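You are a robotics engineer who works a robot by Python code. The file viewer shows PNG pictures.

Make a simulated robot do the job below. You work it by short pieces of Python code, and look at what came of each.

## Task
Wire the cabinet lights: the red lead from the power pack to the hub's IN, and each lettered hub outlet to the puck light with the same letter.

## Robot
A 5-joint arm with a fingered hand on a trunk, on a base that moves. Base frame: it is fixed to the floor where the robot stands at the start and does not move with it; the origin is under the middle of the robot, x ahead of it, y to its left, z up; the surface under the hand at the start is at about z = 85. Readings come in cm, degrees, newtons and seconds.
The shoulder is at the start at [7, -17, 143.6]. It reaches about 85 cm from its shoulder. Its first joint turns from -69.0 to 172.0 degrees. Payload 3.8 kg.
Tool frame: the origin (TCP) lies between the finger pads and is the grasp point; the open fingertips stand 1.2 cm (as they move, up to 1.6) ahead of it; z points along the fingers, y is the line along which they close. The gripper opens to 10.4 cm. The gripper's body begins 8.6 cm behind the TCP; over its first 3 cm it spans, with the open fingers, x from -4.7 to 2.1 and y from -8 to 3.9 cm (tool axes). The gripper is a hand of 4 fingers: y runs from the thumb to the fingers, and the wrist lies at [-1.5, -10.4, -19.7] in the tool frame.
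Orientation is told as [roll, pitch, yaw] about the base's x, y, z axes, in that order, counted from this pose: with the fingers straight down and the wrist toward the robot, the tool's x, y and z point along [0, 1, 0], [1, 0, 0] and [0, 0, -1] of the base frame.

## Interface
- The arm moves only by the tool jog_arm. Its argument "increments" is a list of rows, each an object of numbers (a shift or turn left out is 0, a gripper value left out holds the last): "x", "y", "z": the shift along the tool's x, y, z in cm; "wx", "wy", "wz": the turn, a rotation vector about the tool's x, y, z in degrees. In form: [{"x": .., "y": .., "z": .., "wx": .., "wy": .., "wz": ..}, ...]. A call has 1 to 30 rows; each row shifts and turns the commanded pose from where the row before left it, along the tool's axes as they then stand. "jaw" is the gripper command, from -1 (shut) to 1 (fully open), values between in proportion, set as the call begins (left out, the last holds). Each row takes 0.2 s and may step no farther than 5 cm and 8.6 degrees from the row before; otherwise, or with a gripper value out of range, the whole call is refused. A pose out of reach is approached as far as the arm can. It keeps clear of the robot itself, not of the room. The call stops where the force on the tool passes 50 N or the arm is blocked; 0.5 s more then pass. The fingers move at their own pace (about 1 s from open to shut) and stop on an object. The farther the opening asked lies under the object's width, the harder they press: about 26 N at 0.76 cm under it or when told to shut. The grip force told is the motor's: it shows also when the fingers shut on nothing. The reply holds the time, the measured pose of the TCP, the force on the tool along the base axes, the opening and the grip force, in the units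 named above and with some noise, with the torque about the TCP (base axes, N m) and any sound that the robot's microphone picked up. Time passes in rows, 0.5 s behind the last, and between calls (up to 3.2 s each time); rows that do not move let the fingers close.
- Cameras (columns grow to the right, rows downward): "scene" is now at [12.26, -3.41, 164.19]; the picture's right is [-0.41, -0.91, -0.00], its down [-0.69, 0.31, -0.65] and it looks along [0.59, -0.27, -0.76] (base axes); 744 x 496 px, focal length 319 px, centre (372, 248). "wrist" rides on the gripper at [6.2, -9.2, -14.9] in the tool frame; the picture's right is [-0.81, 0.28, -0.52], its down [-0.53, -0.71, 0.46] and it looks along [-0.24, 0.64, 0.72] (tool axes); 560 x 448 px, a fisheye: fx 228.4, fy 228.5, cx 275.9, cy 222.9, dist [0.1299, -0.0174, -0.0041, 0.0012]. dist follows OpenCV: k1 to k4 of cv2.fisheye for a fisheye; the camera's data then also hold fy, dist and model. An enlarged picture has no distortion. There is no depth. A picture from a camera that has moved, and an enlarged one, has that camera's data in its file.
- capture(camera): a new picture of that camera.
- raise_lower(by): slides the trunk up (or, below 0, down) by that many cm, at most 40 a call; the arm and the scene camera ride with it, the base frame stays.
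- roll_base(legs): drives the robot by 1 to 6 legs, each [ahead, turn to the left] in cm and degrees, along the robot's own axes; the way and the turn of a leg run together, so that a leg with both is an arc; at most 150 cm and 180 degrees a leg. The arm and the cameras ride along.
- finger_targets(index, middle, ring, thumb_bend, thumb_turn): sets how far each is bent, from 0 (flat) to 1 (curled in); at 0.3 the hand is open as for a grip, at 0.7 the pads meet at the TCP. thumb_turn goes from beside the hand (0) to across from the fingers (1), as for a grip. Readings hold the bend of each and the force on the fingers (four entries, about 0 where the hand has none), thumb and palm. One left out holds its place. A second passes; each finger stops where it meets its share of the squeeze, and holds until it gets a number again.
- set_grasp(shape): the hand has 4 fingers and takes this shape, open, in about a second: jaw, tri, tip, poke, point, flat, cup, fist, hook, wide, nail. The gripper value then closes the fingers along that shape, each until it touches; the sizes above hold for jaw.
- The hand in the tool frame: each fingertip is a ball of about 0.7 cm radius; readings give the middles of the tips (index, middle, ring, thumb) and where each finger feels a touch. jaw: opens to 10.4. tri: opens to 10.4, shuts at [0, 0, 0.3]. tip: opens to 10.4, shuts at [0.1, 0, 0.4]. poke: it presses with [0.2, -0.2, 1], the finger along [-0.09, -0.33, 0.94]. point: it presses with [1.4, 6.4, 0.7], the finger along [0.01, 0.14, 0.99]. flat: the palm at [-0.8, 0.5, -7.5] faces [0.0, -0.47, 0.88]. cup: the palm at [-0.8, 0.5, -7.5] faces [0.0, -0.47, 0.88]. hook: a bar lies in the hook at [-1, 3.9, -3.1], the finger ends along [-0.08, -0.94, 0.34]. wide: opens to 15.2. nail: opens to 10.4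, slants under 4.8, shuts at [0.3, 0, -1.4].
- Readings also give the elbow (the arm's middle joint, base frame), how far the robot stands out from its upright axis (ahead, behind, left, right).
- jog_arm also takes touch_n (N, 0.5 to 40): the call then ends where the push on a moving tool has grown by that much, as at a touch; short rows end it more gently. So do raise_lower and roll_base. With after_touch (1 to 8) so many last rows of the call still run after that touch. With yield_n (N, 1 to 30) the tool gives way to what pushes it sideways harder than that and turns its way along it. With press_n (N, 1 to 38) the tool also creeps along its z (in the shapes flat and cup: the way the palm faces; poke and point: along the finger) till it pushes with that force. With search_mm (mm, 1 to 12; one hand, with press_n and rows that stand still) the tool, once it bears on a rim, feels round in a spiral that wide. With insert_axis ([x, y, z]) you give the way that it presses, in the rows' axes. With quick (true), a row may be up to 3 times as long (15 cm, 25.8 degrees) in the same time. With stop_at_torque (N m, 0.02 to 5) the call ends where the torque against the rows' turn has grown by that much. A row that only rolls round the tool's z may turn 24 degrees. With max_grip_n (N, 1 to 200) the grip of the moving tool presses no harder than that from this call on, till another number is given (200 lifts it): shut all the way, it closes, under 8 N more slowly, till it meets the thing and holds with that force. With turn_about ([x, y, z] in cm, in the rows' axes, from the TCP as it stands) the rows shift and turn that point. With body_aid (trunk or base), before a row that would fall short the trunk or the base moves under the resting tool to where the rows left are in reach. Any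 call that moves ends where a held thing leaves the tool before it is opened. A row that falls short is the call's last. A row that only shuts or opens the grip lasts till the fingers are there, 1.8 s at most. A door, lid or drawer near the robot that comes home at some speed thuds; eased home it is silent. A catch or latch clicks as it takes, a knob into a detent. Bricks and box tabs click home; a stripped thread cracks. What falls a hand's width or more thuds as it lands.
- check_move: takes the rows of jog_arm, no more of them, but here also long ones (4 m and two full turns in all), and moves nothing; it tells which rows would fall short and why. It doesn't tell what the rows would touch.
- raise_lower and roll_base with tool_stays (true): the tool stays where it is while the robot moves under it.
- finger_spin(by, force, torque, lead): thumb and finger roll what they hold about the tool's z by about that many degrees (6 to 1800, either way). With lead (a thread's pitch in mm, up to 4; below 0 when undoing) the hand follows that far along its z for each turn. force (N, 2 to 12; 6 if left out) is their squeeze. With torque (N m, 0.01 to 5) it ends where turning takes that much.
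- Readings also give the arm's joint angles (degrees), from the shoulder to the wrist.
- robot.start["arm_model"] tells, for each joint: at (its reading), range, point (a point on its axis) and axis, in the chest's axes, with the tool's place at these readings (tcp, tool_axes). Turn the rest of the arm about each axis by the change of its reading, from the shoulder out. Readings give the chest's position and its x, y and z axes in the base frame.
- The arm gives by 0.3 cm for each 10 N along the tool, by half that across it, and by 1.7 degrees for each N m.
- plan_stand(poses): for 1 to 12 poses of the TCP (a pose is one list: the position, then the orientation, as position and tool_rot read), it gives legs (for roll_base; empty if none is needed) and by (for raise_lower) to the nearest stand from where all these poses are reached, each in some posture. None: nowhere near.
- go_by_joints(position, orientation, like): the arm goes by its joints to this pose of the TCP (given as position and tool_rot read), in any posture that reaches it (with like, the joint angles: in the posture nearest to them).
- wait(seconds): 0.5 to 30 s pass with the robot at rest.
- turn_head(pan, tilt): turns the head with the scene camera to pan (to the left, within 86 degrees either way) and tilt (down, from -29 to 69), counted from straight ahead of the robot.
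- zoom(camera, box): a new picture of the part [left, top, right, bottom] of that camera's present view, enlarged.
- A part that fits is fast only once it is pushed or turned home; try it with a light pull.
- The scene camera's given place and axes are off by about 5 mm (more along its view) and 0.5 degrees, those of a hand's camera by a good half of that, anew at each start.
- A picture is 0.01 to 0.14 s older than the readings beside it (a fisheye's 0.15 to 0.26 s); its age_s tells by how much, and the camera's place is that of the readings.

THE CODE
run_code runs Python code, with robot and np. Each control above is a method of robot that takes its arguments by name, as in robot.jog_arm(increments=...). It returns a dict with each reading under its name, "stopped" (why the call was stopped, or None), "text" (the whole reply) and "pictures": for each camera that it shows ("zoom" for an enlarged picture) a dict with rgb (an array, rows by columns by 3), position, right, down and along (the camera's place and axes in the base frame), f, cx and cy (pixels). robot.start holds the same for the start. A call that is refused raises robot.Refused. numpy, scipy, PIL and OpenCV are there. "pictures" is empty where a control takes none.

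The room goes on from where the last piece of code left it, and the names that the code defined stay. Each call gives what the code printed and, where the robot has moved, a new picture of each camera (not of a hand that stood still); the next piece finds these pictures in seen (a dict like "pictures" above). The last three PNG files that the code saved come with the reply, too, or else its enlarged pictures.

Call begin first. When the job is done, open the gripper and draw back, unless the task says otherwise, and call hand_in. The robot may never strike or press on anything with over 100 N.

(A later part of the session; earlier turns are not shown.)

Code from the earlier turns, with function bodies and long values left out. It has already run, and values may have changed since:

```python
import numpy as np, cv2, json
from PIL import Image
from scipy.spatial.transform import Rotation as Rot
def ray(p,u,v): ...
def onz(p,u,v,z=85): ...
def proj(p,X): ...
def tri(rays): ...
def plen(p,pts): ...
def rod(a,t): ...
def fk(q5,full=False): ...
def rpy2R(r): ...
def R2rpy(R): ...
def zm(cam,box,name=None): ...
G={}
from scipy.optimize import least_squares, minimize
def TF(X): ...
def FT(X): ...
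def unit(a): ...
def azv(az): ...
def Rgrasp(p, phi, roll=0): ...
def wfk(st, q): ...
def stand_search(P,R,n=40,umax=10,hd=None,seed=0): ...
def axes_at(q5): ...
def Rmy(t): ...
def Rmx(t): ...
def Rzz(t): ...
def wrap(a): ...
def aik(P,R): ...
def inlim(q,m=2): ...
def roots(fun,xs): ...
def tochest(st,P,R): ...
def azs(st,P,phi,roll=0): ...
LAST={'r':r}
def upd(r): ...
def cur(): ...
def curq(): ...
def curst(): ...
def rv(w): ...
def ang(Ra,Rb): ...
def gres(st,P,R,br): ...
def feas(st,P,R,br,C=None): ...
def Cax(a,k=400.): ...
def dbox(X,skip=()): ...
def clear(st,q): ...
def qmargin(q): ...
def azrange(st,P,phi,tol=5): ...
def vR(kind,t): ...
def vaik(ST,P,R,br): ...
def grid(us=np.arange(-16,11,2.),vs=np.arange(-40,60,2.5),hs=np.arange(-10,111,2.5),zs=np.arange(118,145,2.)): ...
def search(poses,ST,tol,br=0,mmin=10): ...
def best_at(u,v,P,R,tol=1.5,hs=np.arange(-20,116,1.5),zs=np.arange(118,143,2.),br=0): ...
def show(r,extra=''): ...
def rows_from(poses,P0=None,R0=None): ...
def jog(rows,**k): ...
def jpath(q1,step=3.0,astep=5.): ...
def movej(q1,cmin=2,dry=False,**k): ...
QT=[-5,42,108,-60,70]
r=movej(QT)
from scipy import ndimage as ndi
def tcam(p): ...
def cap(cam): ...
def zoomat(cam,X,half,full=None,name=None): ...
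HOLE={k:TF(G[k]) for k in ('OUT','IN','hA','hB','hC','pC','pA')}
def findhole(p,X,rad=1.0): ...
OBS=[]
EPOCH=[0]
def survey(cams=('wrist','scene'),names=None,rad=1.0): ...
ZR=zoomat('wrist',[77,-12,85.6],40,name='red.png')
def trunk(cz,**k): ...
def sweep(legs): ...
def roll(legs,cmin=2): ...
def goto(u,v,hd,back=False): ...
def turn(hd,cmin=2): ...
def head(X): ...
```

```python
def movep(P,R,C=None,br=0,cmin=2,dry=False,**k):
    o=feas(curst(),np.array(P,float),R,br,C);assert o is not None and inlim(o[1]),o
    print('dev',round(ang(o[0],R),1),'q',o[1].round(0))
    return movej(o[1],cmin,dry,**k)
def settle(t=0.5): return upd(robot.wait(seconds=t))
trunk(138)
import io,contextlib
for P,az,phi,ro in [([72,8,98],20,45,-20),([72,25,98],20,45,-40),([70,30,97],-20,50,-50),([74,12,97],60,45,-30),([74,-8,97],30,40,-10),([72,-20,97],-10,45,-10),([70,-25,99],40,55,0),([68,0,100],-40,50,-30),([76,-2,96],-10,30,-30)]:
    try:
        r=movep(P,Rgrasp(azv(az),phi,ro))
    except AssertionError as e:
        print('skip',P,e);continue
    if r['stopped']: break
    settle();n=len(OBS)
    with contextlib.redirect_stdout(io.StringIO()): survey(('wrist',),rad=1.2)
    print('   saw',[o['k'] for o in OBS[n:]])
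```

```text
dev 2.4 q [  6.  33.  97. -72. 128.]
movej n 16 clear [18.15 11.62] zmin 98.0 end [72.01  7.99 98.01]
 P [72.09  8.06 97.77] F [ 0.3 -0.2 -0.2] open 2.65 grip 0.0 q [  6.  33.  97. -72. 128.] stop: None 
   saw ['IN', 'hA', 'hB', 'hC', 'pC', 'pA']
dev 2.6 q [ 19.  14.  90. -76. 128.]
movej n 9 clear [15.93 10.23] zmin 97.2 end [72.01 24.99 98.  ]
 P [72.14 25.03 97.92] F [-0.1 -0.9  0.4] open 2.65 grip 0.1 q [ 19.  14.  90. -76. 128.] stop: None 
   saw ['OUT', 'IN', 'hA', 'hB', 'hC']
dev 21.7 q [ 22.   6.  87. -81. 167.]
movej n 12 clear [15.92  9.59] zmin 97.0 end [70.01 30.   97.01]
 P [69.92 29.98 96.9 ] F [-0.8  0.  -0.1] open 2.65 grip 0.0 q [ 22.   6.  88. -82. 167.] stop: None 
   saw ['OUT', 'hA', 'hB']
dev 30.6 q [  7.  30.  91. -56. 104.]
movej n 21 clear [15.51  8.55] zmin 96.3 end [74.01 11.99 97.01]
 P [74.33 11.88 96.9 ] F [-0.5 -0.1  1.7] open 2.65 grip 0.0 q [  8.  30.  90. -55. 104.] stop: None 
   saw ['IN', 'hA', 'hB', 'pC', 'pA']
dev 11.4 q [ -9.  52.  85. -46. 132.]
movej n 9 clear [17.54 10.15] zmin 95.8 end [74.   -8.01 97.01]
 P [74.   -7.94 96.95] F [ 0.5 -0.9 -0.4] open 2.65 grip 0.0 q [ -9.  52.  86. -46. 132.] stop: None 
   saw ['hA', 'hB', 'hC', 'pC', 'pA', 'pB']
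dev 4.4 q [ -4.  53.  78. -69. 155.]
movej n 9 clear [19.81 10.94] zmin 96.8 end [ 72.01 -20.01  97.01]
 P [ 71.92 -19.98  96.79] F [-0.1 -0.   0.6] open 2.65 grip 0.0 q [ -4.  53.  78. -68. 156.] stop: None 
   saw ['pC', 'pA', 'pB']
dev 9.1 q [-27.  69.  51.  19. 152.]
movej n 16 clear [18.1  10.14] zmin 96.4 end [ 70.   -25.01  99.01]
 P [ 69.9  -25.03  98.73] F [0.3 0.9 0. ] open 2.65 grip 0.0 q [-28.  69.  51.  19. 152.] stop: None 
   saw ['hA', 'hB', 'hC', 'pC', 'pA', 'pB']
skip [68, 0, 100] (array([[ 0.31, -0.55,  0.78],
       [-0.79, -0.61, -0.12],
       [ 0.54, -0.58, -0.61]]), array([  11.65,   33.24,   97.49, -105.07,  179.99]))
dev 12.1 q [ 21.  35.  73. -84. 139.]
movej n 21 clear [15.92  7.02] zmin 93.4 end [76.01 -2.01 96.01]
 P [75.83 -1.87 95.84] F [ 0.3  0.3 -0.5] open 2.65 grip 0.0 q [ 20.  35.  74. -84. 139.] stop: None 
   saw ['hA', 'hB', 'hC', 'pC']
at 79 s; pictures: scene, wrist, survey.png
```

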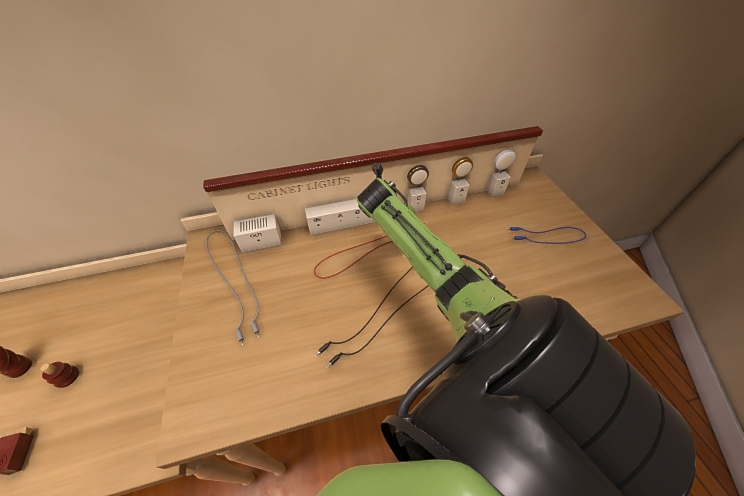

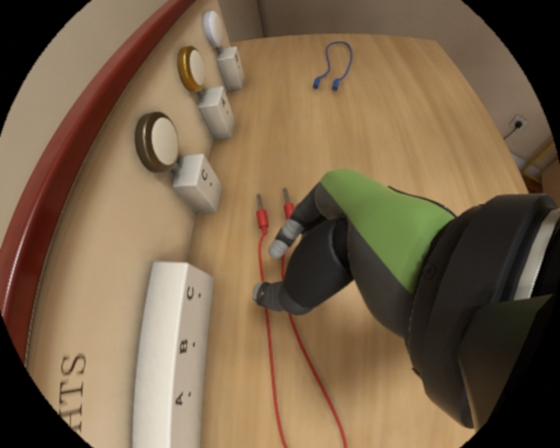

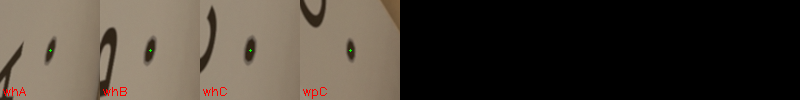

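```python
CAL={'wrist':np.zeros(6),'scene':np.zeros(6)}
def corr(p,cam=None,c=None):
    cam=cam or p['cam'];c=CAL[cam] if c is None else c
    B=p['tool'][1] if cam=='wrist' else np.array([p['right'],p['down'],p['along']]).T
    Q=rv(B@np.radians(c[3:]));q=dict(p);q['position']=p['position']+B@c[:3]
    for k in ('right','down','along'): q[k]=Q@p[k]
    return q
HK=list(HOLE)
def ba():
    def f(x):
        H=dict(zip(HK,x[12:].reshape(-1,3)));res=[]
        for o in OBS:
            p=corr(o['p'],o['cam'],x[:6] if o['cam']=='wrist' else x[6:12])
            oo,d=ray(p,*o['uv']);e=np.cross(H[o['k']]-oo,d)
            res+=list(e/(0.04 if o['cam']=='wrist' else 0.1))
        return np.r_[res,x[:6]/0.3,x[6:12]/0.6]
    x0=np.r_[CAL['wrist'],CAL['scene'],np.array([HOLE[k] for k in HK]).ravel()]
    s=least_squares(f,x0,loss='soft_l1');x=s.x
    e=np.linalg.norm(f(x)[:-12].reshape(-1,3),axis=1)*np.array([0.04 if o['cam']=='wrist' else 0.1 for o in OBS])
    print('res',e.round(2));print('sd',np.sqrt(np.diag(np.linalg.inv(s.jac.T@s.jac)))[:15])
    CAL['wrist']=x[:6];CAL['scene']=x[6:12]
    for k,X in zip(HK,x[12:].reshape(-1,3)): HOLE[k]=X
    print(CAL);print(HOLE)
ba()
```

```text
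res [0.33 0.27 0.06 0.04 0.   0.   0.01 0.03 0.01 0.04 0.02 0.03 0.02 0.03 0.03 0.03 0.01 0.02 0.04 0.02 0.03 0.05 0.02 0.07 0.06 0.03 0.08 0.08 0.06
 0.05 0.03 0.03 0.08 0.11 0.11 0.1  0.1  0.1  0.07 0.06 0.05 0.07 0.05 0.04 0.03 0.02 0.06 0.05 0.04 0.07 0.07 0.03 0.02 0.02 0.03 0.01]
sd [0.07 0.05 0.08 0.11 0.09 0.06 0.4  0.48 0.19 0.26 0.2  0.08 0.2  0.15 0.27]
{'wrist': array([ 0.13,  0.05, -0.18, -0.33, -0.35,  0.25]), 'scene': array([ 0.03, -0.01, -0.33, -0.16, -0.07,  0.64])}
{'OUT': array([83.92, 35.88, 89.08]), 'IN': array([85.65, 17.95, 88.57]), 'hA': array([85.37, 10.9 , 88.84]), 'hB': array([85.3 ,  5.4 , 88.86]), 'hC': array([85.26, -0.09, 88.85]), 'pC': array([ 86.01, -15.07,  88.99]), 'pA': array([ 85.84, -30.01,  88.98]), 'pB': array([ 85.77, -45.06,  88.89])}
at 79 s; pictures: none, as the robot has not moved
```

```python
def look(X,half=38,cam='wrist',name=None):
    p=zoomat(cam,np.array(X,float),half,name=name);return corr(p)
def pick_z(P,az,phi,br=0,zs=np.arange(116,143,1.)):
    st=curst()
    for cz in zs[::2]:
        s=st.copy();s[3]=cz;o=gres(s,P,Rgrasp(azv(az),phi),br)
        if o: print(cz,round(o[1],1),o[0].round(0),np.round(clear(s,o[0]),1))
pick_z([75.9,-12.2,86],102,-38)
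```

```text
116.0 14.7 [ 12.  58.  86. -69.  10.] [6.9 4.8]
118.0 12.6 [ 12.  56.  85. -67.  10.] [7.9 5. ]
120.0 10.6 [ 11.  54.  83. -65.  10.] [8.9 4.7]
122.0 8.6 [ 11.  52.  80. -62.   9.] [9.9 4.3]
124.0 6.7 [ 11.  50.  78. -60.   8.] [11.  4.]
126.0 4.8 [ 11.  48.  75. -57.   8.] [12.1  3.7]
128.0 2.9 [ 12.  46.  71. -54.   7.] [12.5  3.4]
130.0 1.2 [ 12.  44.  68. -51.   6.] [12.5  3. ]
132.0 -0.5 [ 13.  42.  64. -48.   5.] [12.5  2.7]
134.0 -2.1 [ 15.  40.  59. -44.   3.] [12.5  2.3]
136.0 -3.6 [ 16.  38.  53. -40.   2.] [12.5  2. ]
138.0 -5.0 [ 19.  36.  47. -35.   0.] [12.5  1.8]
140.0 -6.4 [ 22.  34.  39. -29.  -2.] [12.5  1.6]
142.0 -7.7 [ 27.  33.  27. -21.  -5.] [12.5  1.5]
at 79 s; pictures: none, as the robot has not moved
```

```python
def solve_cz(P,R,br=0,zs=np.arange(112,146,1.),st=None):
    st=curst() if st is None else np.array(st,float)
    def fun(cz):
        s=st.copy();s[3]=cz;return tochest(s,P,R)
    return [(x,q) for x,q,b in roots(fun,zs) if b==br]
cz,q=solve_cz([75.9,-12.2,86],Rgrasp(azv(102),-38))[0];print(cz,q)
trunk(cz+9)
r=movej(q);settle()
A=look([76,-12.4,85.7],name='a.png')
B=look([77,-12.4,85.7],62,'scene',name='b.png')
```

```text
131.41520555663598 [ 13.05  42.19  64.85 -48.55   4.95]
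movej n 37 clear [18.78  7.91] zmin 94.4 end [ 75.96 -12.19  94.81]
 P [ 75.91 -12.26  94.61] F [0.3 0.6 0.3] open 2.65 grip 0.1 q [ 13.  42.  65. -49.   5.] stop: None
at 89 s; pictures: scene, wrist, a.png, b.png
```

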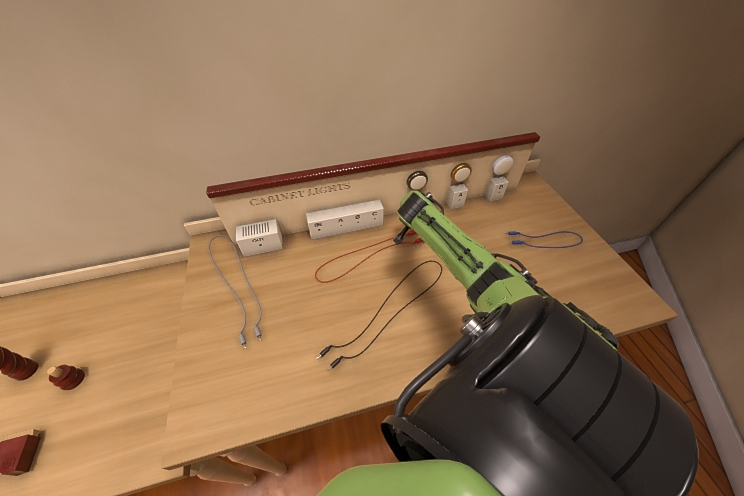

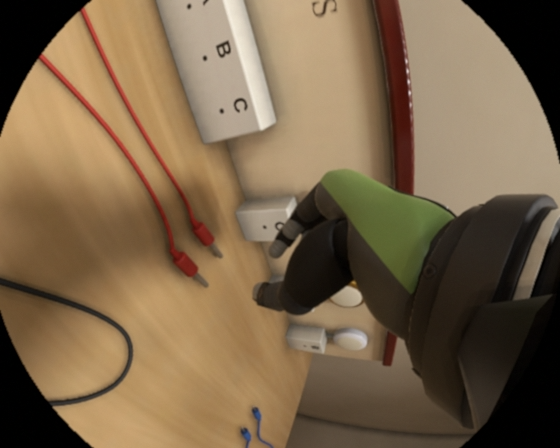

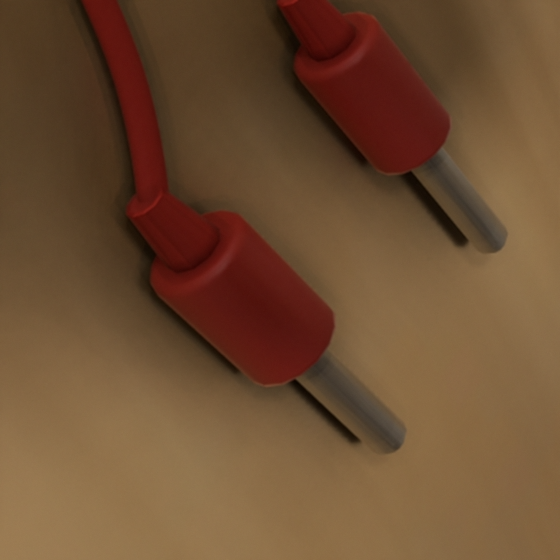

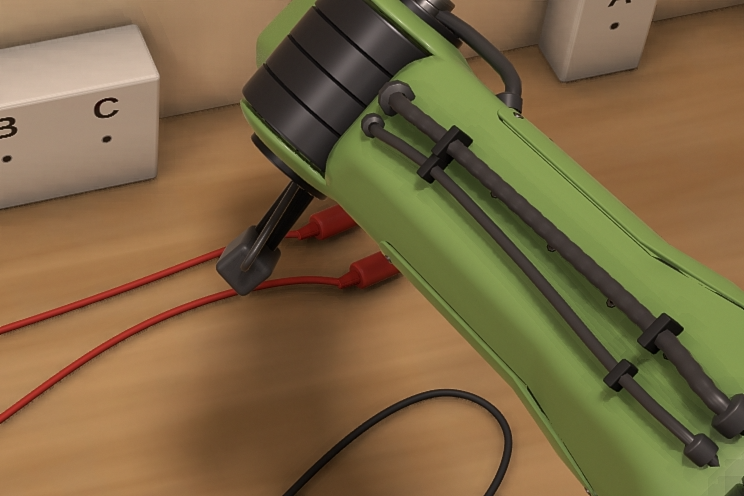

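```python
for n,a,b in [('boot',(146,203),(163,332)),('back',(198,251),(213,327)),('front',(294,347),(316,317)),('tip',(391,440),(430,302))]:
    print(n,tri([ray(A,*a),ray(corr(ZR),*b)]),onz(A,*a,85.66))
PM={'red':dict(R=0.66,L=2.4,r=0.275,pl=2.6,bl=1.1),'jack':dict(R=0.55,L=2.4,r=0.175,pl=1.4,bl=1.1)}
def draw(p,c,d,m,im=None,col=(0,255,0)):
    im=p['rgb'].copy() if im is None else im;d=unit(d);e1=unit(np.cross(d,[0.01,0.02,1]));e2=np.cross(d,e1)
    def pl(pts,closed): cv2.polylines(im,[np.round(np.array([proj(p,X)-0.5 for X in pts])*16).astype(np.int32)],closed,col,1,cv2.LINE_AA,4)
    side=unit(np.cross(d,c-p['position']))
    for s,rr in [(-m['L']/2,m['R']),(m['L']/2,m['R']),(m['L']/2+m['pl'],m['r']*0.7),(-m['L']/2-m['bl'],0.25)]:
        pl([c+d*s+rr*(np.cos(t)*e1+np.sin(t)*e2) for t in np.linspace(0,2*np.pi,30)],True)
    for sg in (-1,1):
        pl([c+d*s+sg*m['R']*side for s in (-m['L']/2,m['L']/2)],False);pl([c+d*s+sg*m['r']*side for s in (m['L']/2,m['L']/2+m['pl'])],False)
    return im
def save(im,name): Image.fromarray(im).save(name)
def lying(p,boot,tip,m,z=85):
    a=onz(p,*boot,z+m['R']);b=onz(p,*tip,z+m['R']);d=unit(b-a);L=np.linalg.norm(b-a)
    c=a+(b-a)*(m['bl']+m['L']/2)/(m['bl']+m['L']+m['pl']);print('centre',c,'az',np.degrees(np.arctan2(d[1],d[0])).round(1),'len',L.round(2))
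    return c,d
c,d=lying(A,(146,203),(391,440),PM['red']);save(draw(A,c,d,PM['red']),'a.png')
```

```text
boot (array([74.15, -9.36, 86.64]), [0.03170508671028938, 0.03170508671029879]) [74.8  -9.92 85.66]
back (array([ 74.4 , -10.41,  86.6 ]), [0.05301244653153643, 0.0530124465315351]) [ 75.07 -11.03  85.66]
front (array([ 74.93, -12.73,  86.5 ]), [0.06512733506213383, 0.06512733506211055]) [ 75.57 -13.4   85.66]
tip (array([ 75.7 , -15.53,  86.3 ]), [0.0364033197970143, 0.03640331979699047]) [ 76.2  -16.14  85.66]
centre [ 75.33 -12.26  85.66] az -77.4 len 6.37
at 89 s; pictures: a.png
```

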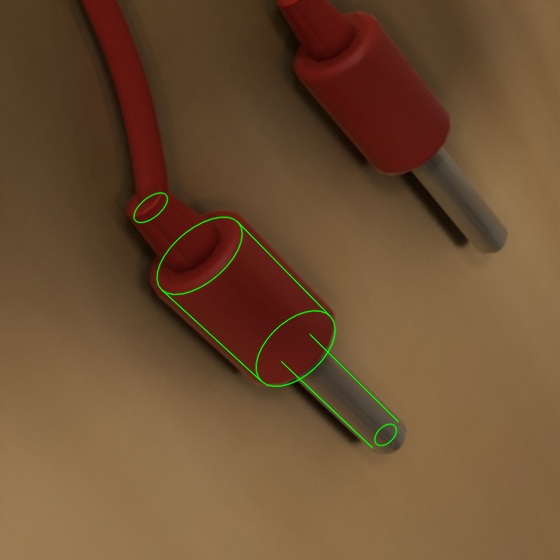

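```python
r=movep([76,-17,92],Rgrasp(azv(85),-25));settle()
A2=look([75.3,-12.4,86],name='a.png')
r=movep([76,-6,93],Rgrasp(azv(85),-25));settle()
A3=look([75.3,-12.4,86],name='b.png')
survey(('wrist',))
```

```text
dev 4.2 q [ 22.  42.  45. -45.  17.]
movej n 7 clear [16.63  5.7 ] zmin 92.0 end [ 76.01 -17.02  92.02]
 P [ 76.15 -17.12  91.95] F [-0.2  0.1  0.4] open 2.65 grip 0.2 q [ 23.  42.  45. -45.  17.] stop: None 
dev 2.1 q [ 22.  36.  59. -58.  18.]
movej n 5 clear [16.38  5.43] zmin 92.1 end [76.01 -6.02 93.02]
 P [75.97 -5.93 92.88] F [0.7 0.4 0.7] open 2.65 grip 0.1 q [ 22.  36.  59. -58.  18.] stop: None 
wrist hA on face: [85.37 10.77 88.48] off [-0.13 -0.36] area 0.38
wrist hB on face: [85.3   5.19 88.46] off [-0.21 -0.4 ] area 0.22
wrist hC on face: [85.26 -0.38 88.42] off [-0.29 -0.43] area 0.16
wrist pB on face: [ 85.77 -45.71  88.26] off [-0.66 -0.63] area 0.07
at 94 s; pictures: scene, wrist, a.png, b.png, survey.png
```

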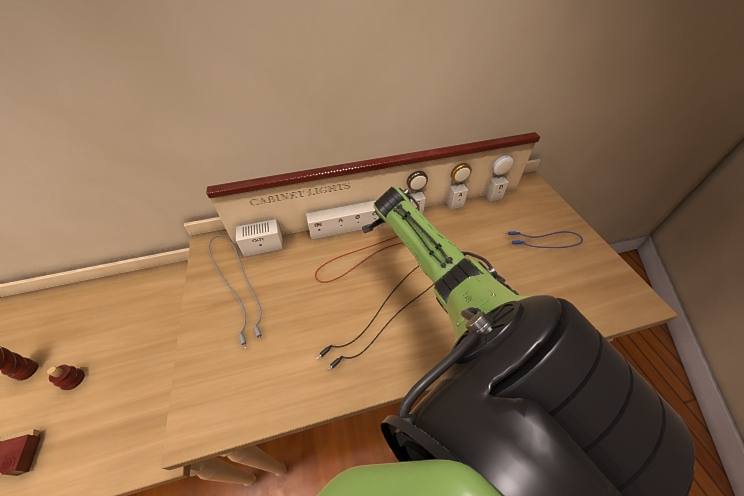

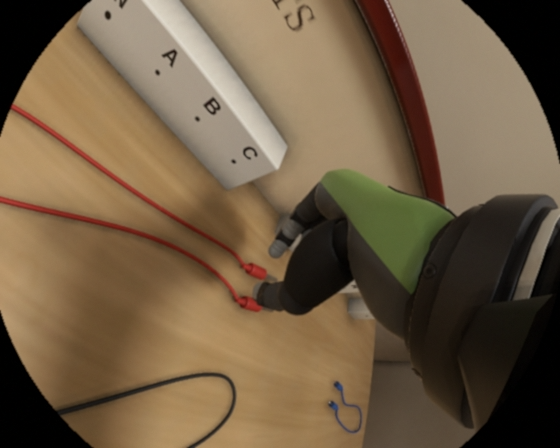

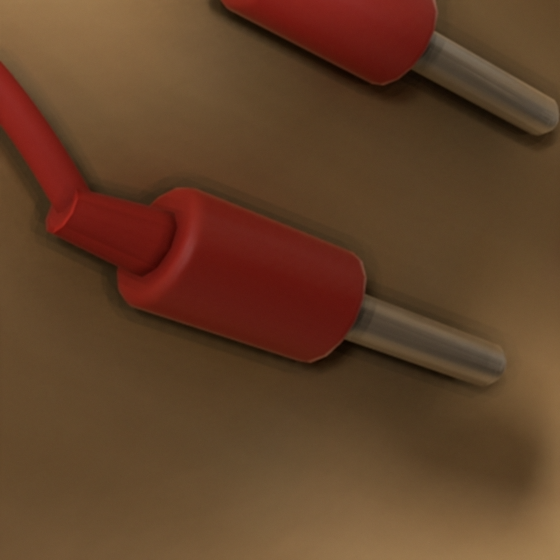

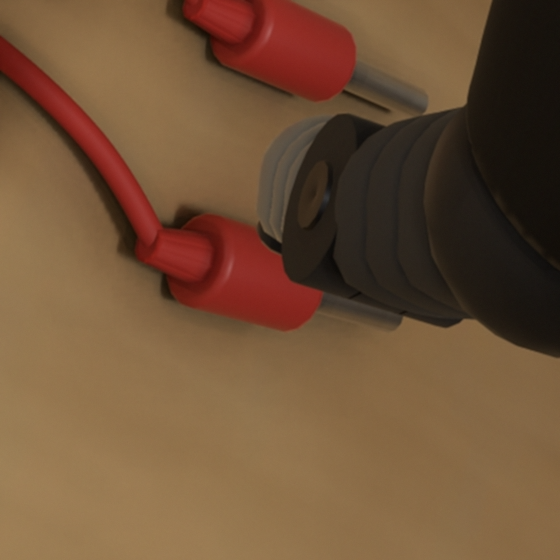

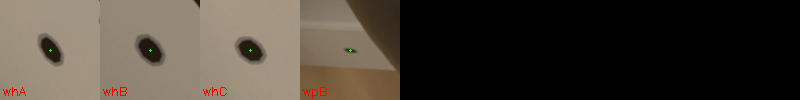

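```python
def uncorr(p,c):
    B=p['tool'][1];Q=rv(B@np.radians(c[3:])).T;q=dict(p);q['position']=p['position']-B@c[:3]
    for k in ('right','down','along'): q[k]=Q@p[k]
    return q
raw=[uncorr(p,CAL['wrist']) for p in (A,A2,A3)]
ba()
A,A2,A3=[corr(p) for p in raw]
print(tri([ray(A,146,203),ray(A2,62,212),ray(A3,147,246)]))
print(tri([ray(A,146,203),ray(A2,62,212),ray(A3,147,246),ray(corr(ZR),163,332)]))
print(tri([ray(A,391,440),ray(A2,497,368)]),tri([ray(A,391,440),ray(A2,497,368),ray(corr(ZR),430,302)]))
```

```text
res [0.35 0.29 0.05 0.02 0.01 0.01 0.02 0.03 0.02 0.05 0.05 0.06 0.05 0.02 0.02 0.03 0.01 0.02 0.02 0.02 0.04 0.05 0.02 0.07 0.07 0.02 0.06 0.06 0.05
 0.04 0.01 0.01 0.08 0.09 0.1  0.09 0.1  0.11 0.08 0.06 0.05 0.06 0.07 0.02 0.01 0.03 0.06 0.05 0.05 0.1  0.09 0.04 0.03 0.02 0.03 0.   0.03 0.04
 0.05 0.05]
sd [0.05 0.03 0.04 0.06 0.07 0.05 0.4  0.48 0.19 0.26 0.21 0.08 0.2  0.15 0.27]
{'wrist': array([ 0.21,  0.06, -0.23, -0.35, -0.43,  0.28]), 'scene': array([ 0.06, -0.02, -0.36, -0.14, -0.07,  0.62])}
{'OUT': array([83.97, 35.87, 89.02]), 'IN': array([85.61, 17.91, 88.66]), 'hA': array([85.37, 10.87, 88.87]), 'hB': array([85.31,  5.36, 88.89]), 'hC': array([85.26, -0.14, 88.9 ]), 'pC': array([ 85.99, -15.09,  89.07]), 'pA': array([ 85.81, -30.02,  89.07]), 'pB': array([ 85.68, -45.01,  89.05])}
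(array([74.64, -9.65, 85.87]), [0.0813385589794543, 0.04909552098711618, 0.07368288114731722])
(array([74.44, -9.38, 86.27]), [0.12292131901925438, 0.08871041292934688, 0.11727729690722763, 0.08085568411195876])
(array([ 76.13, -15.93,  85.79]), [0.03059251581439318, 0.030592515814396756]) (array([ 75.85, -15.56,  86.2 ]), [0.03436453452094526, 0.07828558674830202, 0.061241829257409765])
at 94 s; pictures: none, as the robot has not moved
```

```python
MID=np.array([0.03,0,0.35])
def lin(P1,Rd=None,C=None,step=1.0,br=0,cmin=-9,hold=0,quiet=False,**k):
    P0,R0=cur();st=curst();P1=np.array(P1,float);Rd=R0 if Rd is None else Rd
    off=wfk(st,curq())[0]-P0
    e=feas(st,P1+off,Rd,br,C);assert e is not None and inlim(e[1],1),e
    n=max(1,int(np.ceil(max(np.linalg.norm(P1-P0)/step,ang(R0,e[0])/(4*min(step,1.2))))));ps=[]
    w=Rot.from_matrix(e[0]@R0.T).as_rotvec();cl=[]
    for t in np.linspace(0,1,n+1)[1:]:
        P=P0+(P1-P0)*t;o=feas(st,P+off,rv(w*t)@R0,br,C);assert o is not None and inlim(o[1],1)
        ps.append((P,o[0]));cl.append(clear(st,o[1]))
    assert np.min(cl)>cmin,np.min(cl,0)
    for i in range(0,n,28):
        r=jog(rows_from(ps[i:i+28])+[{}]*(hold if i+28>=n else 0),**k)
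        if r['stopped']: break
    if not quiet: show(r,'dev %.1f cl %s'%(ang(cur()[1],Rd),np.min(cl,0).round(1)))
    return r
PM['red']=dict(R=0.68,L=2.5,r=0.275,pl=2.75,bl=1.15)
TZ=85.15
c,d=lying(A2,(62,212),(497,368),PM['red'],TZ);save(draw(A2,c,d,PM['red']),'a.png')
Rg=Rgrasp(-d,-38);Pg=c-Rg@MID
cz,q=solve_cz(Pg,Rg)[0];print(cz,q,Pg)
movej(q);trunk(cz+2.5);settle()
lin(Pg+[0,0,2.5],Rg)
print(Pg,cur(),Rg)
A=look(c,50,name='b.png')
```

```text
centre [ 75.22 -11.97  85.83] az -77.1 len 6.4
132.00142591318405 [ 11.09  42.21  66.8  -48.46   5.64] [ 75.18 -11.78  86.12]
movej n 7 clear [16.75  5.43] zmin 92.8 end [ 75.19 -11.8   94.35]
 P [ 75.35 -11.91  94.41] F [-0.4 -0.1  0.7] open 2.65 grip 0.1 q [ 11.  42.  66. -48.   6.] stop: None 
dev 0.3 cl [15.3  5.6] P [ 75.19 -11.82  88.68] F [-0.6 -0.3  0.1] open 2.65 grip 0.1 q [ 11.  42.  67. -48.   5.] stop: None 
[ 75.18 -11.78  86.12] (array([ 75.19, -11.82,  88.68]), array([[-0.18,  0.97,  0.14],
       [ 0.77,  0.23, -0.6 ],
       [-0.62, -0.  , -0.79]])) [[-0.18  0.97  0.14]
 [ 0.77  0.22 -0.6 ]
 [-0.62  0.   -0.79]]
at 98 s; pictures: scene, wrist, a.png, b.png
```

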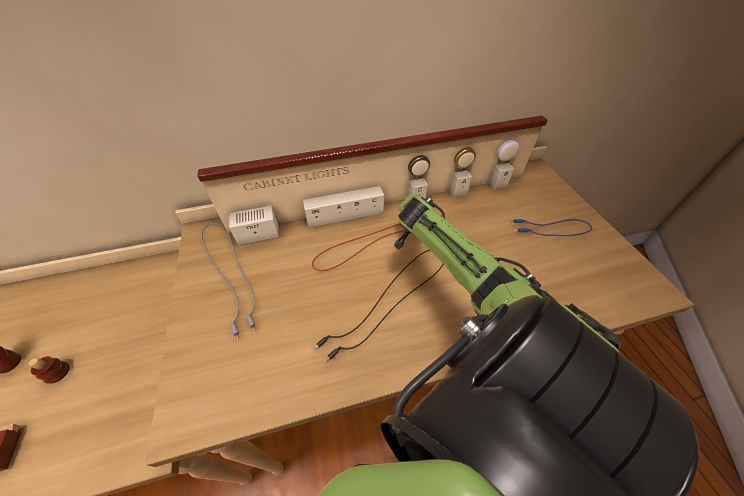

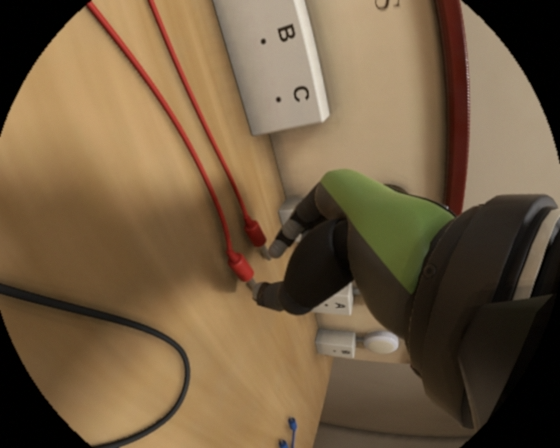

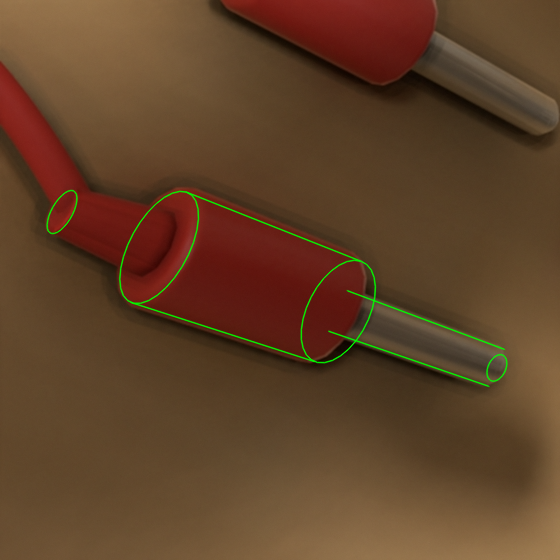

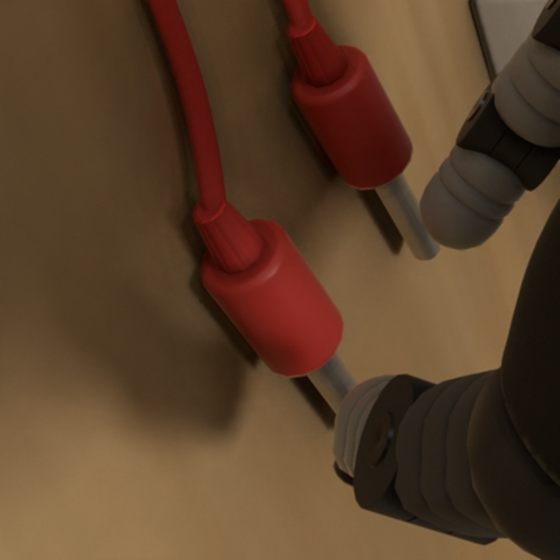

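```python
PM['red']=dict(R=0.70,L=2.4,r=0.275,pl=2.8,bl=1.2)
r=trunk(curst()[3]-1.7,touch_n=4);show(r)
r=lin(Pg+[0,0,-0.5],Rg,step=0.08,touch_n=2.5)
print(r['text'])
A=look(c,50);save(draw(A,c,d,PM['red']),'a.png')
```

```text
P [ 75.11 -11.81  87.  ] F [-0.3 -0.2 -0.2] open 2.65 grip 0.0 q [ 11.  42.  67. -48.   6.] stop: None 
dev 0.6 cl [12.3  2.5] P [ 75.16 -11.89  86.14] F [0.  0.  0.3] open 2.68 grip 0.1 q [ 12.  42.  65. -47.   5.] stop: stopped in row 15: the force on the tool changed by as much as was asked; the commanded pose now lies on the row's line, as far along as the tool got 
t: 103.2
position: [65.09, -39.41, 86.14]
tool_rot: [-37.5, 0.2, -9.0]
ft_force: [0.0, 0.0, 0.3]
torque: [-0.03, 0.03, 0.02]
opening: 2.68
finger_force: 0.1
shape: tip
bend: [0.6, 0.93, 0.95, 0.6, 1.0]
finger forces: [0.5, 0.0, 0.1, 0.0, 0.2, 0.0]
fingertips: [[0.06, 2.02, 0.4], [-0.8, -0.42, -4.72], [-2.53, -0.68, -5.5], [0.05, -2.03, 0.29]]
touch: [[0.35, 2.19, 1.16], -, -, -]
joint angles: [11.5, 41.6, 0.0, 65.0, 0.0, -47.0, 5.1]
elbow: [29.46, -20.33, 108.82]
joints allow a turn about the tool's z of: [0.0, 0.0]
trunk travel left (down, up): [-78.2, 15.8]
robot x, y, heading: [10.44, 17.54, 6.5]
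stands out: [53.7, 27.2, 30.9, 64.9]
chest position: [10.14, 17.14, 132.9]
chest axes: [[0.9934, 0.1151, 0.0001], [-0.1151, 0.9934, 0.0002], [-0.0001, -0.0002, 1.0]]
head pan, tilt: [-44.1, 49.6]
stopped in row 15: the force on the tool changed by as much as was asked; the commanded pose now lies on the row's line, as far along as the tool got
at 103 s; pictures: scene, wrist, a.png
```

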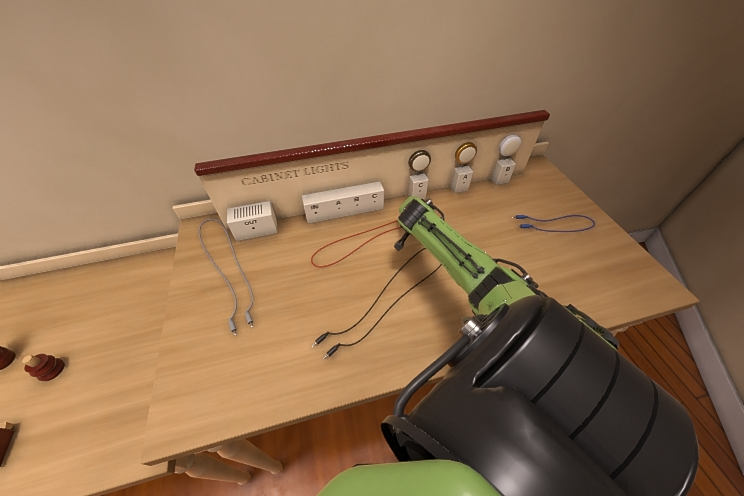

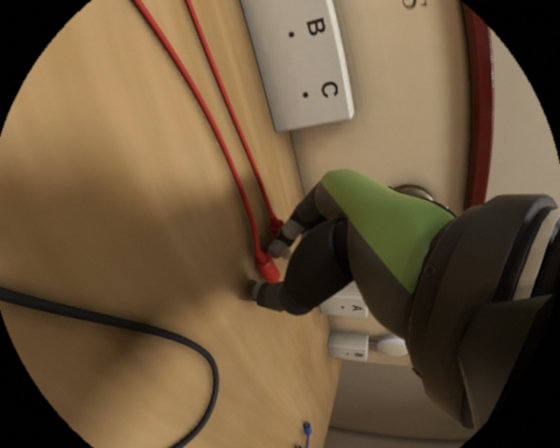

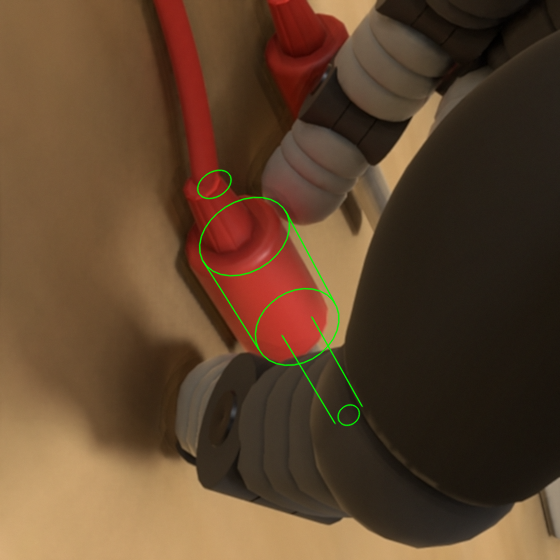

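```python
TZ=85.0
r=jog([{}]*4,jaw=-1,max_grip_n=15);show(r);print(r['fingertips'],r['finger forces'],r.get('touch'))
A=look(c,50,name='a.png')
r=trunk(curst()[3]+3);show(r);print(r['fingertips'],r['finger forces'],r.get('touch'))
A=look(cur()[0],50,name='b.png')
```

```text
P [ 75.16 -11.9   86.16] F [0.1 0.2 1.5] open 1.1 grip 6.6 q [ 12.  42.  65. -47.   5.] stop: None 
[[0.08, 1.11, 0.35], [-0.75, -0.4, -4.99], [-2.5, -0.71, -5.82], [0.01, -1.26, 0.35]] [11.4, 0.0, 0.1, 0.0, 9.9, 0.1] [[0.11, 0.71, 0.48], None, None, [0.14, -0.84, 0.39]]
 P [ 75.18 -11.76  89.05] F [ 0.6 -0.4 -0.2] open 1.24 grip 6.7 q [ 11.  42.  65. -47.   5.] stop: None 
[[0.07, 1.23, 0.41], [-0.75, -0.18, -5.82], [-2.55, -0.49, -6.47], [-0.07, -1.29, 0.18]] [6.1, 0.1, 0.1, 0.0, 5.9, 0.0] [[0.12, 0.71, 0.38], None, None, [0.07, -0.76, 0.41]]
at 106 s; pictures: scene, wrist, a.png, b.png
```

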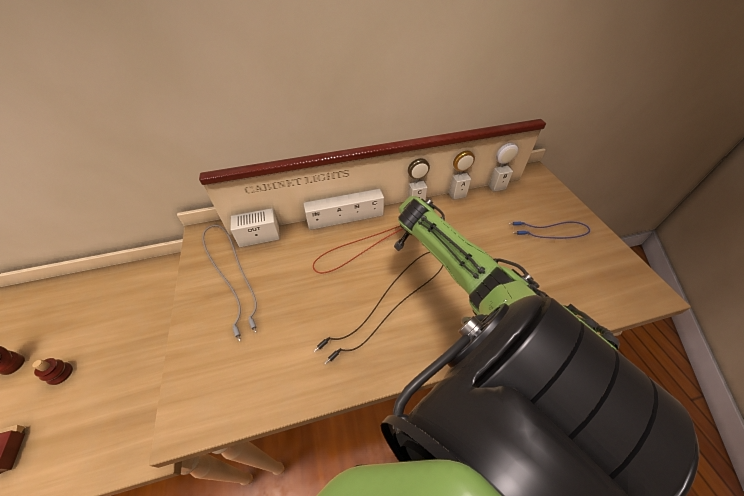

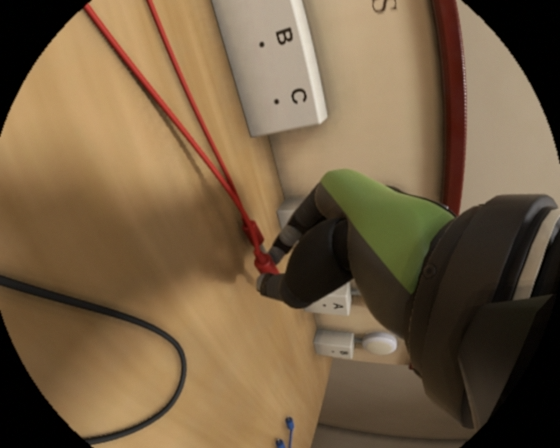

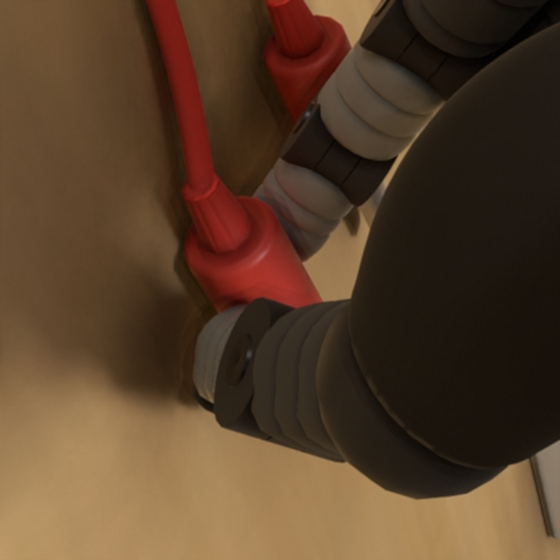

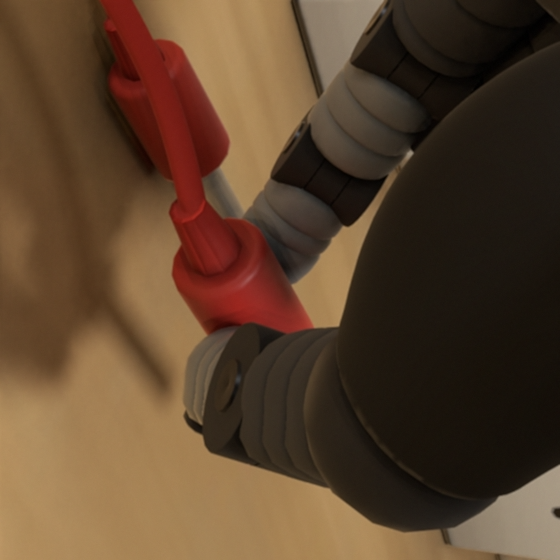

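```python
def plan_pose(P,R,hs=np.arange(-10,116,1.),zs=np.arange(118,143.1,1.),tol=0.7,br=0,top=6,uv=None):
    st=curst();uv=st[:2] if uv is None else uv
    ST=np.array(np.meshgrid([uv[0]],[uv[1]],hs,zs,indexing='ij')).reshape(4,-1).T
    k,i=search([(P,R)],ST,[tol],br,5);out=[]
    for j in np.argsort(-i[:,1])[:top]:
        q=gres(k[j],P,R,br)[0];out.append((k[j],q));print(k[j],'res',i[j,0].round(1),'m',i[j,1].round(0),q.round(0),np.round(clear(k[j],q),1))
    return out
Pp=np.array([66,27,86.1]);Rp=Rgrasp(azv(205),-38)
o=plan_pose(Pp,Rp,zs=np.arange(118,141.1,1.))
o2=plan_pose(Pp,Rgrasp(azv(25),32))
st1,q1=o[0];st0=curst();q0=curq()
for t in np.linspace(0,1,7):
    s=st0+(st1-st0)*t;s[3]=st1[3]+7;q=q0+(q1-q0)*t;print(t.round(2),wfk(s,q)[0],np.round(clear(s,q),1))
```

```text
[  2.94  19.7   73.   141.  ] res -0.1 m 25.0 [-41.  56.  66.  27.   2.] [12.6  2.8]
[  2.94  19.7   70.   139.  ] res 0.1 m 24.0 [-42.  60.  72.  24.   4.] [12.6  2.9]
[  2.94  19.7   62.   133.  ] res 0.7 m 23.0 [-43.  71.  85.  16.  10.] [12.6  3. ]
[  2.94  19.7   66.   136.  ] res -0.0 m 23.0 [-43.  65.  79.  19.   7.] [12.6  2.9]
[  2.94  19.7   61.   132.  ] res -0.1 m 22.0 [-44.  73.  87.  15.  11.] [12.6  2.8]
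[  2.94  19.7   66.   131.  ] res -0.1 m 19.0 [-18.  48. 104. -96. 153.] [12.   1.7]
[  2.94  19.7   65.   130.  ] res -0.2 m 18.0 [-17.  48. 105. -97. 152.] [12.   1.6]
[  2.94  19.7   67.   132.  ] res -0.1 m 17.0 [-19.  47. 102. -94. 155.] [12.   1.7]
[  2.94  19.7   64.   129.  ] res -0.4 m 16.0 [-15.  47. 107. -99. 150.] [12.   1.6]
[  2.94  19.7   68.   133.  ] res -0.1 m 16.0 [-20.  47. 101. -93. 156.] [12.   1.7]
[  2.94  19.7   69.   134.  ] res -0.2 m 14.0 [-21.  47.  99. -91. 158.] [12.   1.6]
0.0 [ 75.19 -11.82 101.38] [21.6  8.9]
0.17 [76.99 -5.12 98.85] [21.3  7.9]
0.33 [77.53  2.01 96.79] [21.7  8.6]
0.5 [76.65  9.24 95.16] [20.3  9.1]
0.67 [74.3  16.11 93.94] [19.3 10.3]
0.83 [70.64 22.16 93.21] [19.1  9.7]
1.0 [65.98 26.98 93.09] [19.6  9.8]
at 106 s; pictures: none, as the robot has not moved
```

```python
def carry(st1,q1,lift=7,n=3,dry=False):
    """arm and base turn by turns, trunk at st1[3]+lift"""
    if not dry and st1[3]+lift>curst()[3]: trunk(min(st1[3]+lift,148.5))
    h0=curst()[2];q0=curq()
    for t in np.linspace(0,1,n+1)[1:]:
        r=movej(q0+(np.array(q1)-q0)*t)
        if r['stopped']: return r
        r=turn(h0+(st1[2]-h0)*t)
        if r['stopped']: return r
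    trunk(min(st1[3]+lift,148.5));return settle()
Rp=Rgrasp(azv(212),-38)
o=plan_pose(Pp,Rp,zs=np.arange(130,138.1,1.),top=2);st1,q1=o[0]
r=carry(st1,q1,lift=6);show(r);head([66,20,86])
```

```text
[  2.94  19.7   68.   136.  ] res 0.6 m 22.0 [-44.  66.  74.  28.   4.] [12.6  3. ]
[  2.94  19.7   61.   131.  ] res 0.6 m 21.0 [-45.  76.  84.  23.   9.] [12.6  3. ]
movej n 7 clear [18.45  8.71] zmin 94.1 end [ 72.03 -16.91  94.07]
 P [ 72.03 -17.05  93.81] F [ 1.1 -0.2 -0.8] open 1.24 grip 6.8 q [ -7.  50.  68. -22.   5.] stop: None 
sweep clear [18.3   6.14] to [  2.93  19.7   41.87 142.09]
now [  2.95  19.65  41.93 142.09] None
movej n 7 clear [17.6   6.12] zmin 93.1 end [73.08 -1.87 93.05]
 P [72.92 -1.64 93.08] F [0.9 1.  0.1] open 0.97 grip 6.1 q [-26.  58.  71.   3.   4.] stop: None 
sweep clear [17.58  9.17] to [  2.96  19.72  54.93 142.09]
now [  2.98  19.7   54.82 142.09] None
movej n 7 clear [17.6   8.93] zmin 92.3 end [66.22 12.49 92.35]
 P [66.03 12.55 92.29] F [-0.4  0.6 -0.1] open 1.05 grip 7.0 q [-44.  66.  74.  28.   4.] stop: None 
sweep clear [18.61  9.12] to [  2.87  19.74  68.   142.28]
now [  2.86  19.7   67.92 142.17] None
 P [66.05 27.07 92.26] F [ 0.1 -0.5  0. ] open 1.05 grip 7.0 q [-44.  66.  74.  28.   4.] stop: None
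at 119 s; pictures: scene, wrist
```

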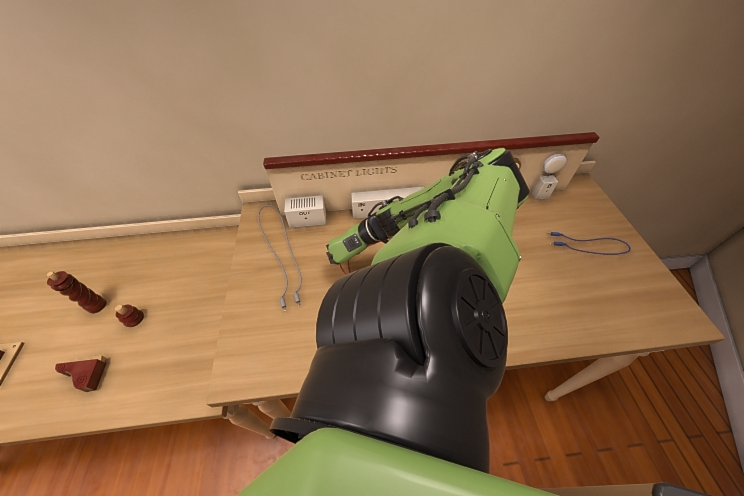

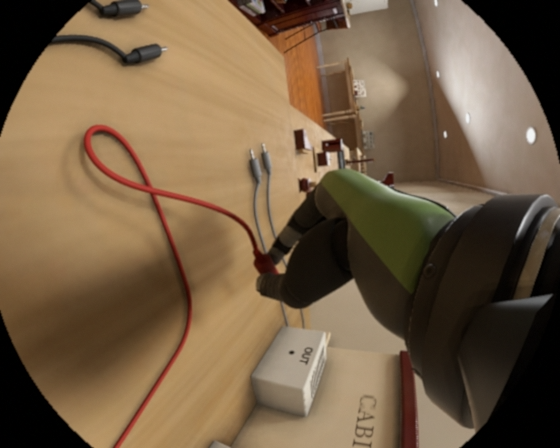

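```python
r=LAST['r'];print(r['fingertips'],r['finger forces'],r.get('touch'))
A=look(cur()[0],50,name='a.png')
r=trunk(curst()[3]-5,touch_n=3);show(r)
P,R=cur()
r=lin([P[0],P[1],85.9],R,C=Cax(R[:,1],20),step=0.1,touch_n=2);print(r['fingertips'],r['finger forces'],r.get('touch'))
A=look(cur()[0],50,name='b.png')
```

```text
[[0.07, 1.23, 0.41], [-0.84, -0.19, -5.95], [-2.47, -0.43, -6.57], [-0.04, -1.34, 0.3]] [5.6, 0.0, 0.0, 0.0, 5.5, 0.0] [[0.18, 0.62, 0.33], None, None, [0.08, -0.79, 0.36]]
 P [65.93 27.13 87.26] F [ 1.2  1.  -0.5] open 1.05 grip 7.2 q [-44.  66.  74.  28.   3.] stop: None 
dev 3.9 cl [11.2  2.3] P [65.95 27.03 86.18] F [-0.1 -0.4  1.2] open 1.06 grip 8.4 q [-42.  62.  72.  28.  -2.] stop: stopped in row 13: the force on the tool changed by as much as was asked; the commanded pose now lies on the row's line, as far along as the tool got 
[[0.07, 1.23, 0.41], [-0.84, -0.19, -5.95], [-2.47, -0.43, -6.57], [-0.04, -1.34, 0.3]] [7.1, 0.0, 0.0, 0.0, 7.0, 0.0] [[0.08, 0.71, 0.36], None, None, [0.03, -0.78, 0.45]]
at 126 s; pictures: scene, wrist, a.png, b.png
```

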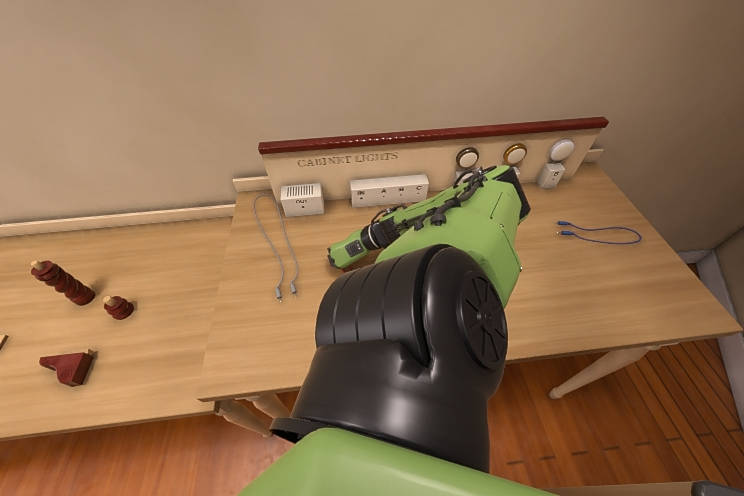

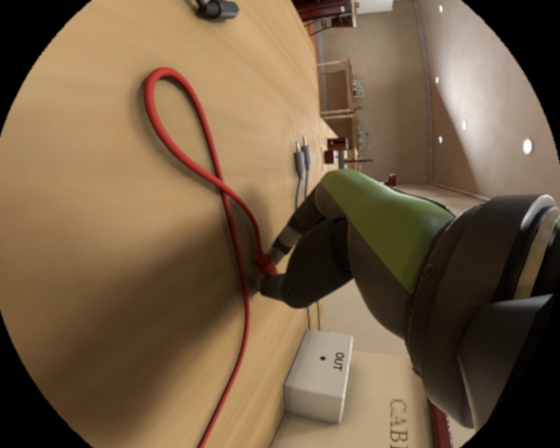

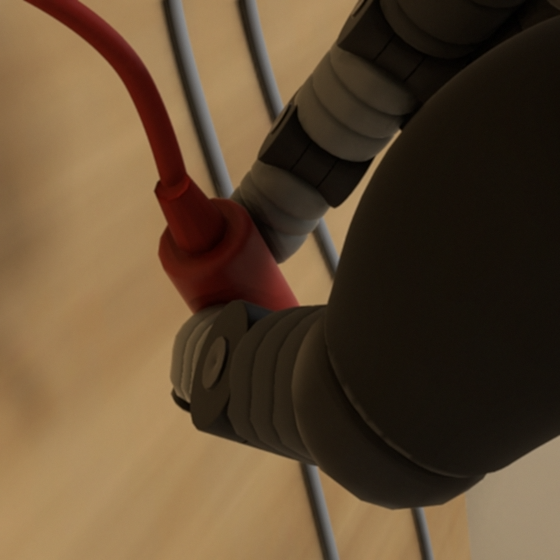

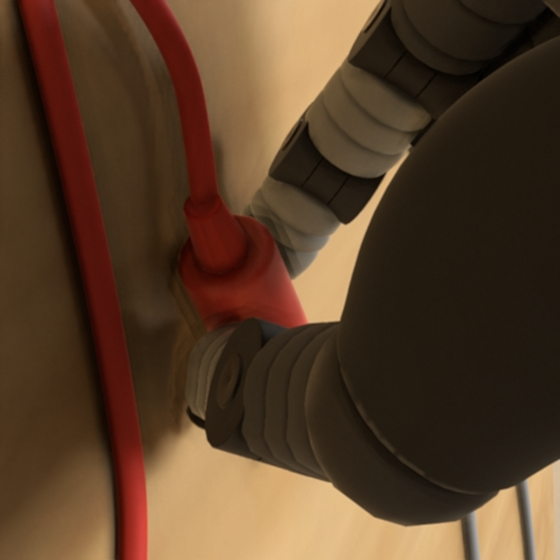

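```python
r=jog([{}]*5,jaw=-0.5);show(r)
r=trunk(curst()[3]+8);settle();show(r)
A=look([66,27,85.7],60,name='a.png')
```

```text
P [65.98 27.27 86.1 ] F [ 0.1 -0.   0.7] open 2.62 grip 0.1 q [-42.  62.  73.  28.  -2.] stop: None 
 P [65.98 27.22 94.02] F [ 0.2  0.5 -0.9] open 2.62 grip 0.0 q [-41.  61.  72.  28.  -3.] stop: None
at 129 s; pictures: scene, wrist, a.png
```

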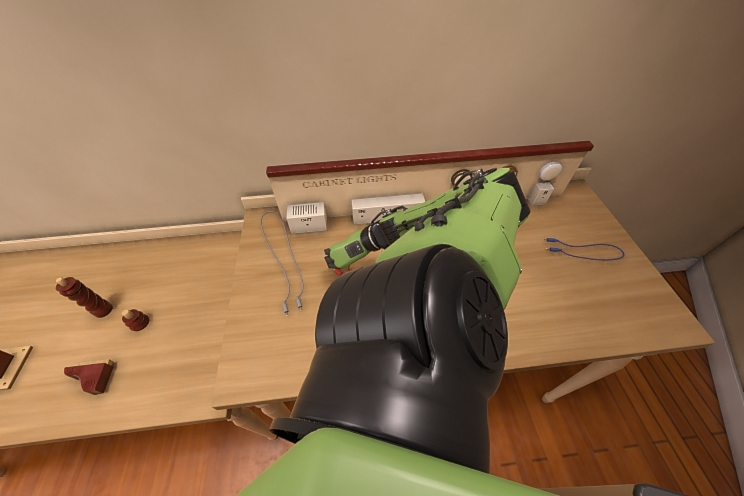

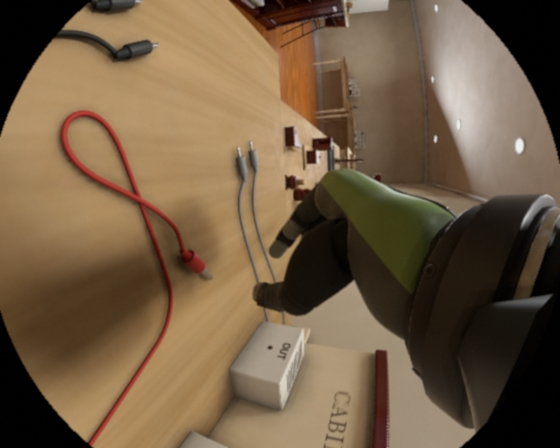

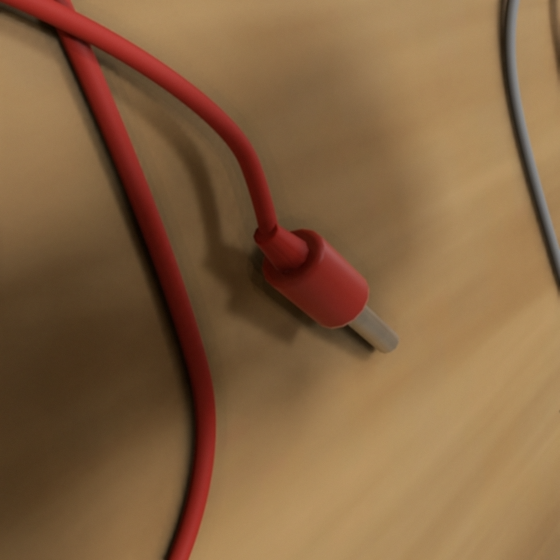

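```python
c,d=lying(A,(265,237),(389,344),PM['red'],TZ);Aprev=A
az=np.degrees(np.arctan2(d[1],d[0]))
o=plan_pose(c,Rgrasp(d,32),top=4)
```

```text
centre [66.42 27.35 85.7 ] az 38.8 len 5.63
[  2.96  19.66  62.   128.  ] res 0.6 m 27.0 [-20.  52. 110. -88. 144.] [11.6  1.4]
[  2.96  19.66  63.   129.  ] res 0.3 m 26.0 [-22.  52. 108. -86. 146.] [11.6  1.4]
[  2.96  19.66  60.   127.  ] res -0.6 m 26.0 [-17.  49. 111. -89. 139.] [11.6  1.1]
[  2.96  19.66  64.   130.  ] res -0.0 m 25.0 [-23.  52. 107. -85. 147.] [11.6  1.3]
at 129 s; pictures: none, as the robot has not moved
```

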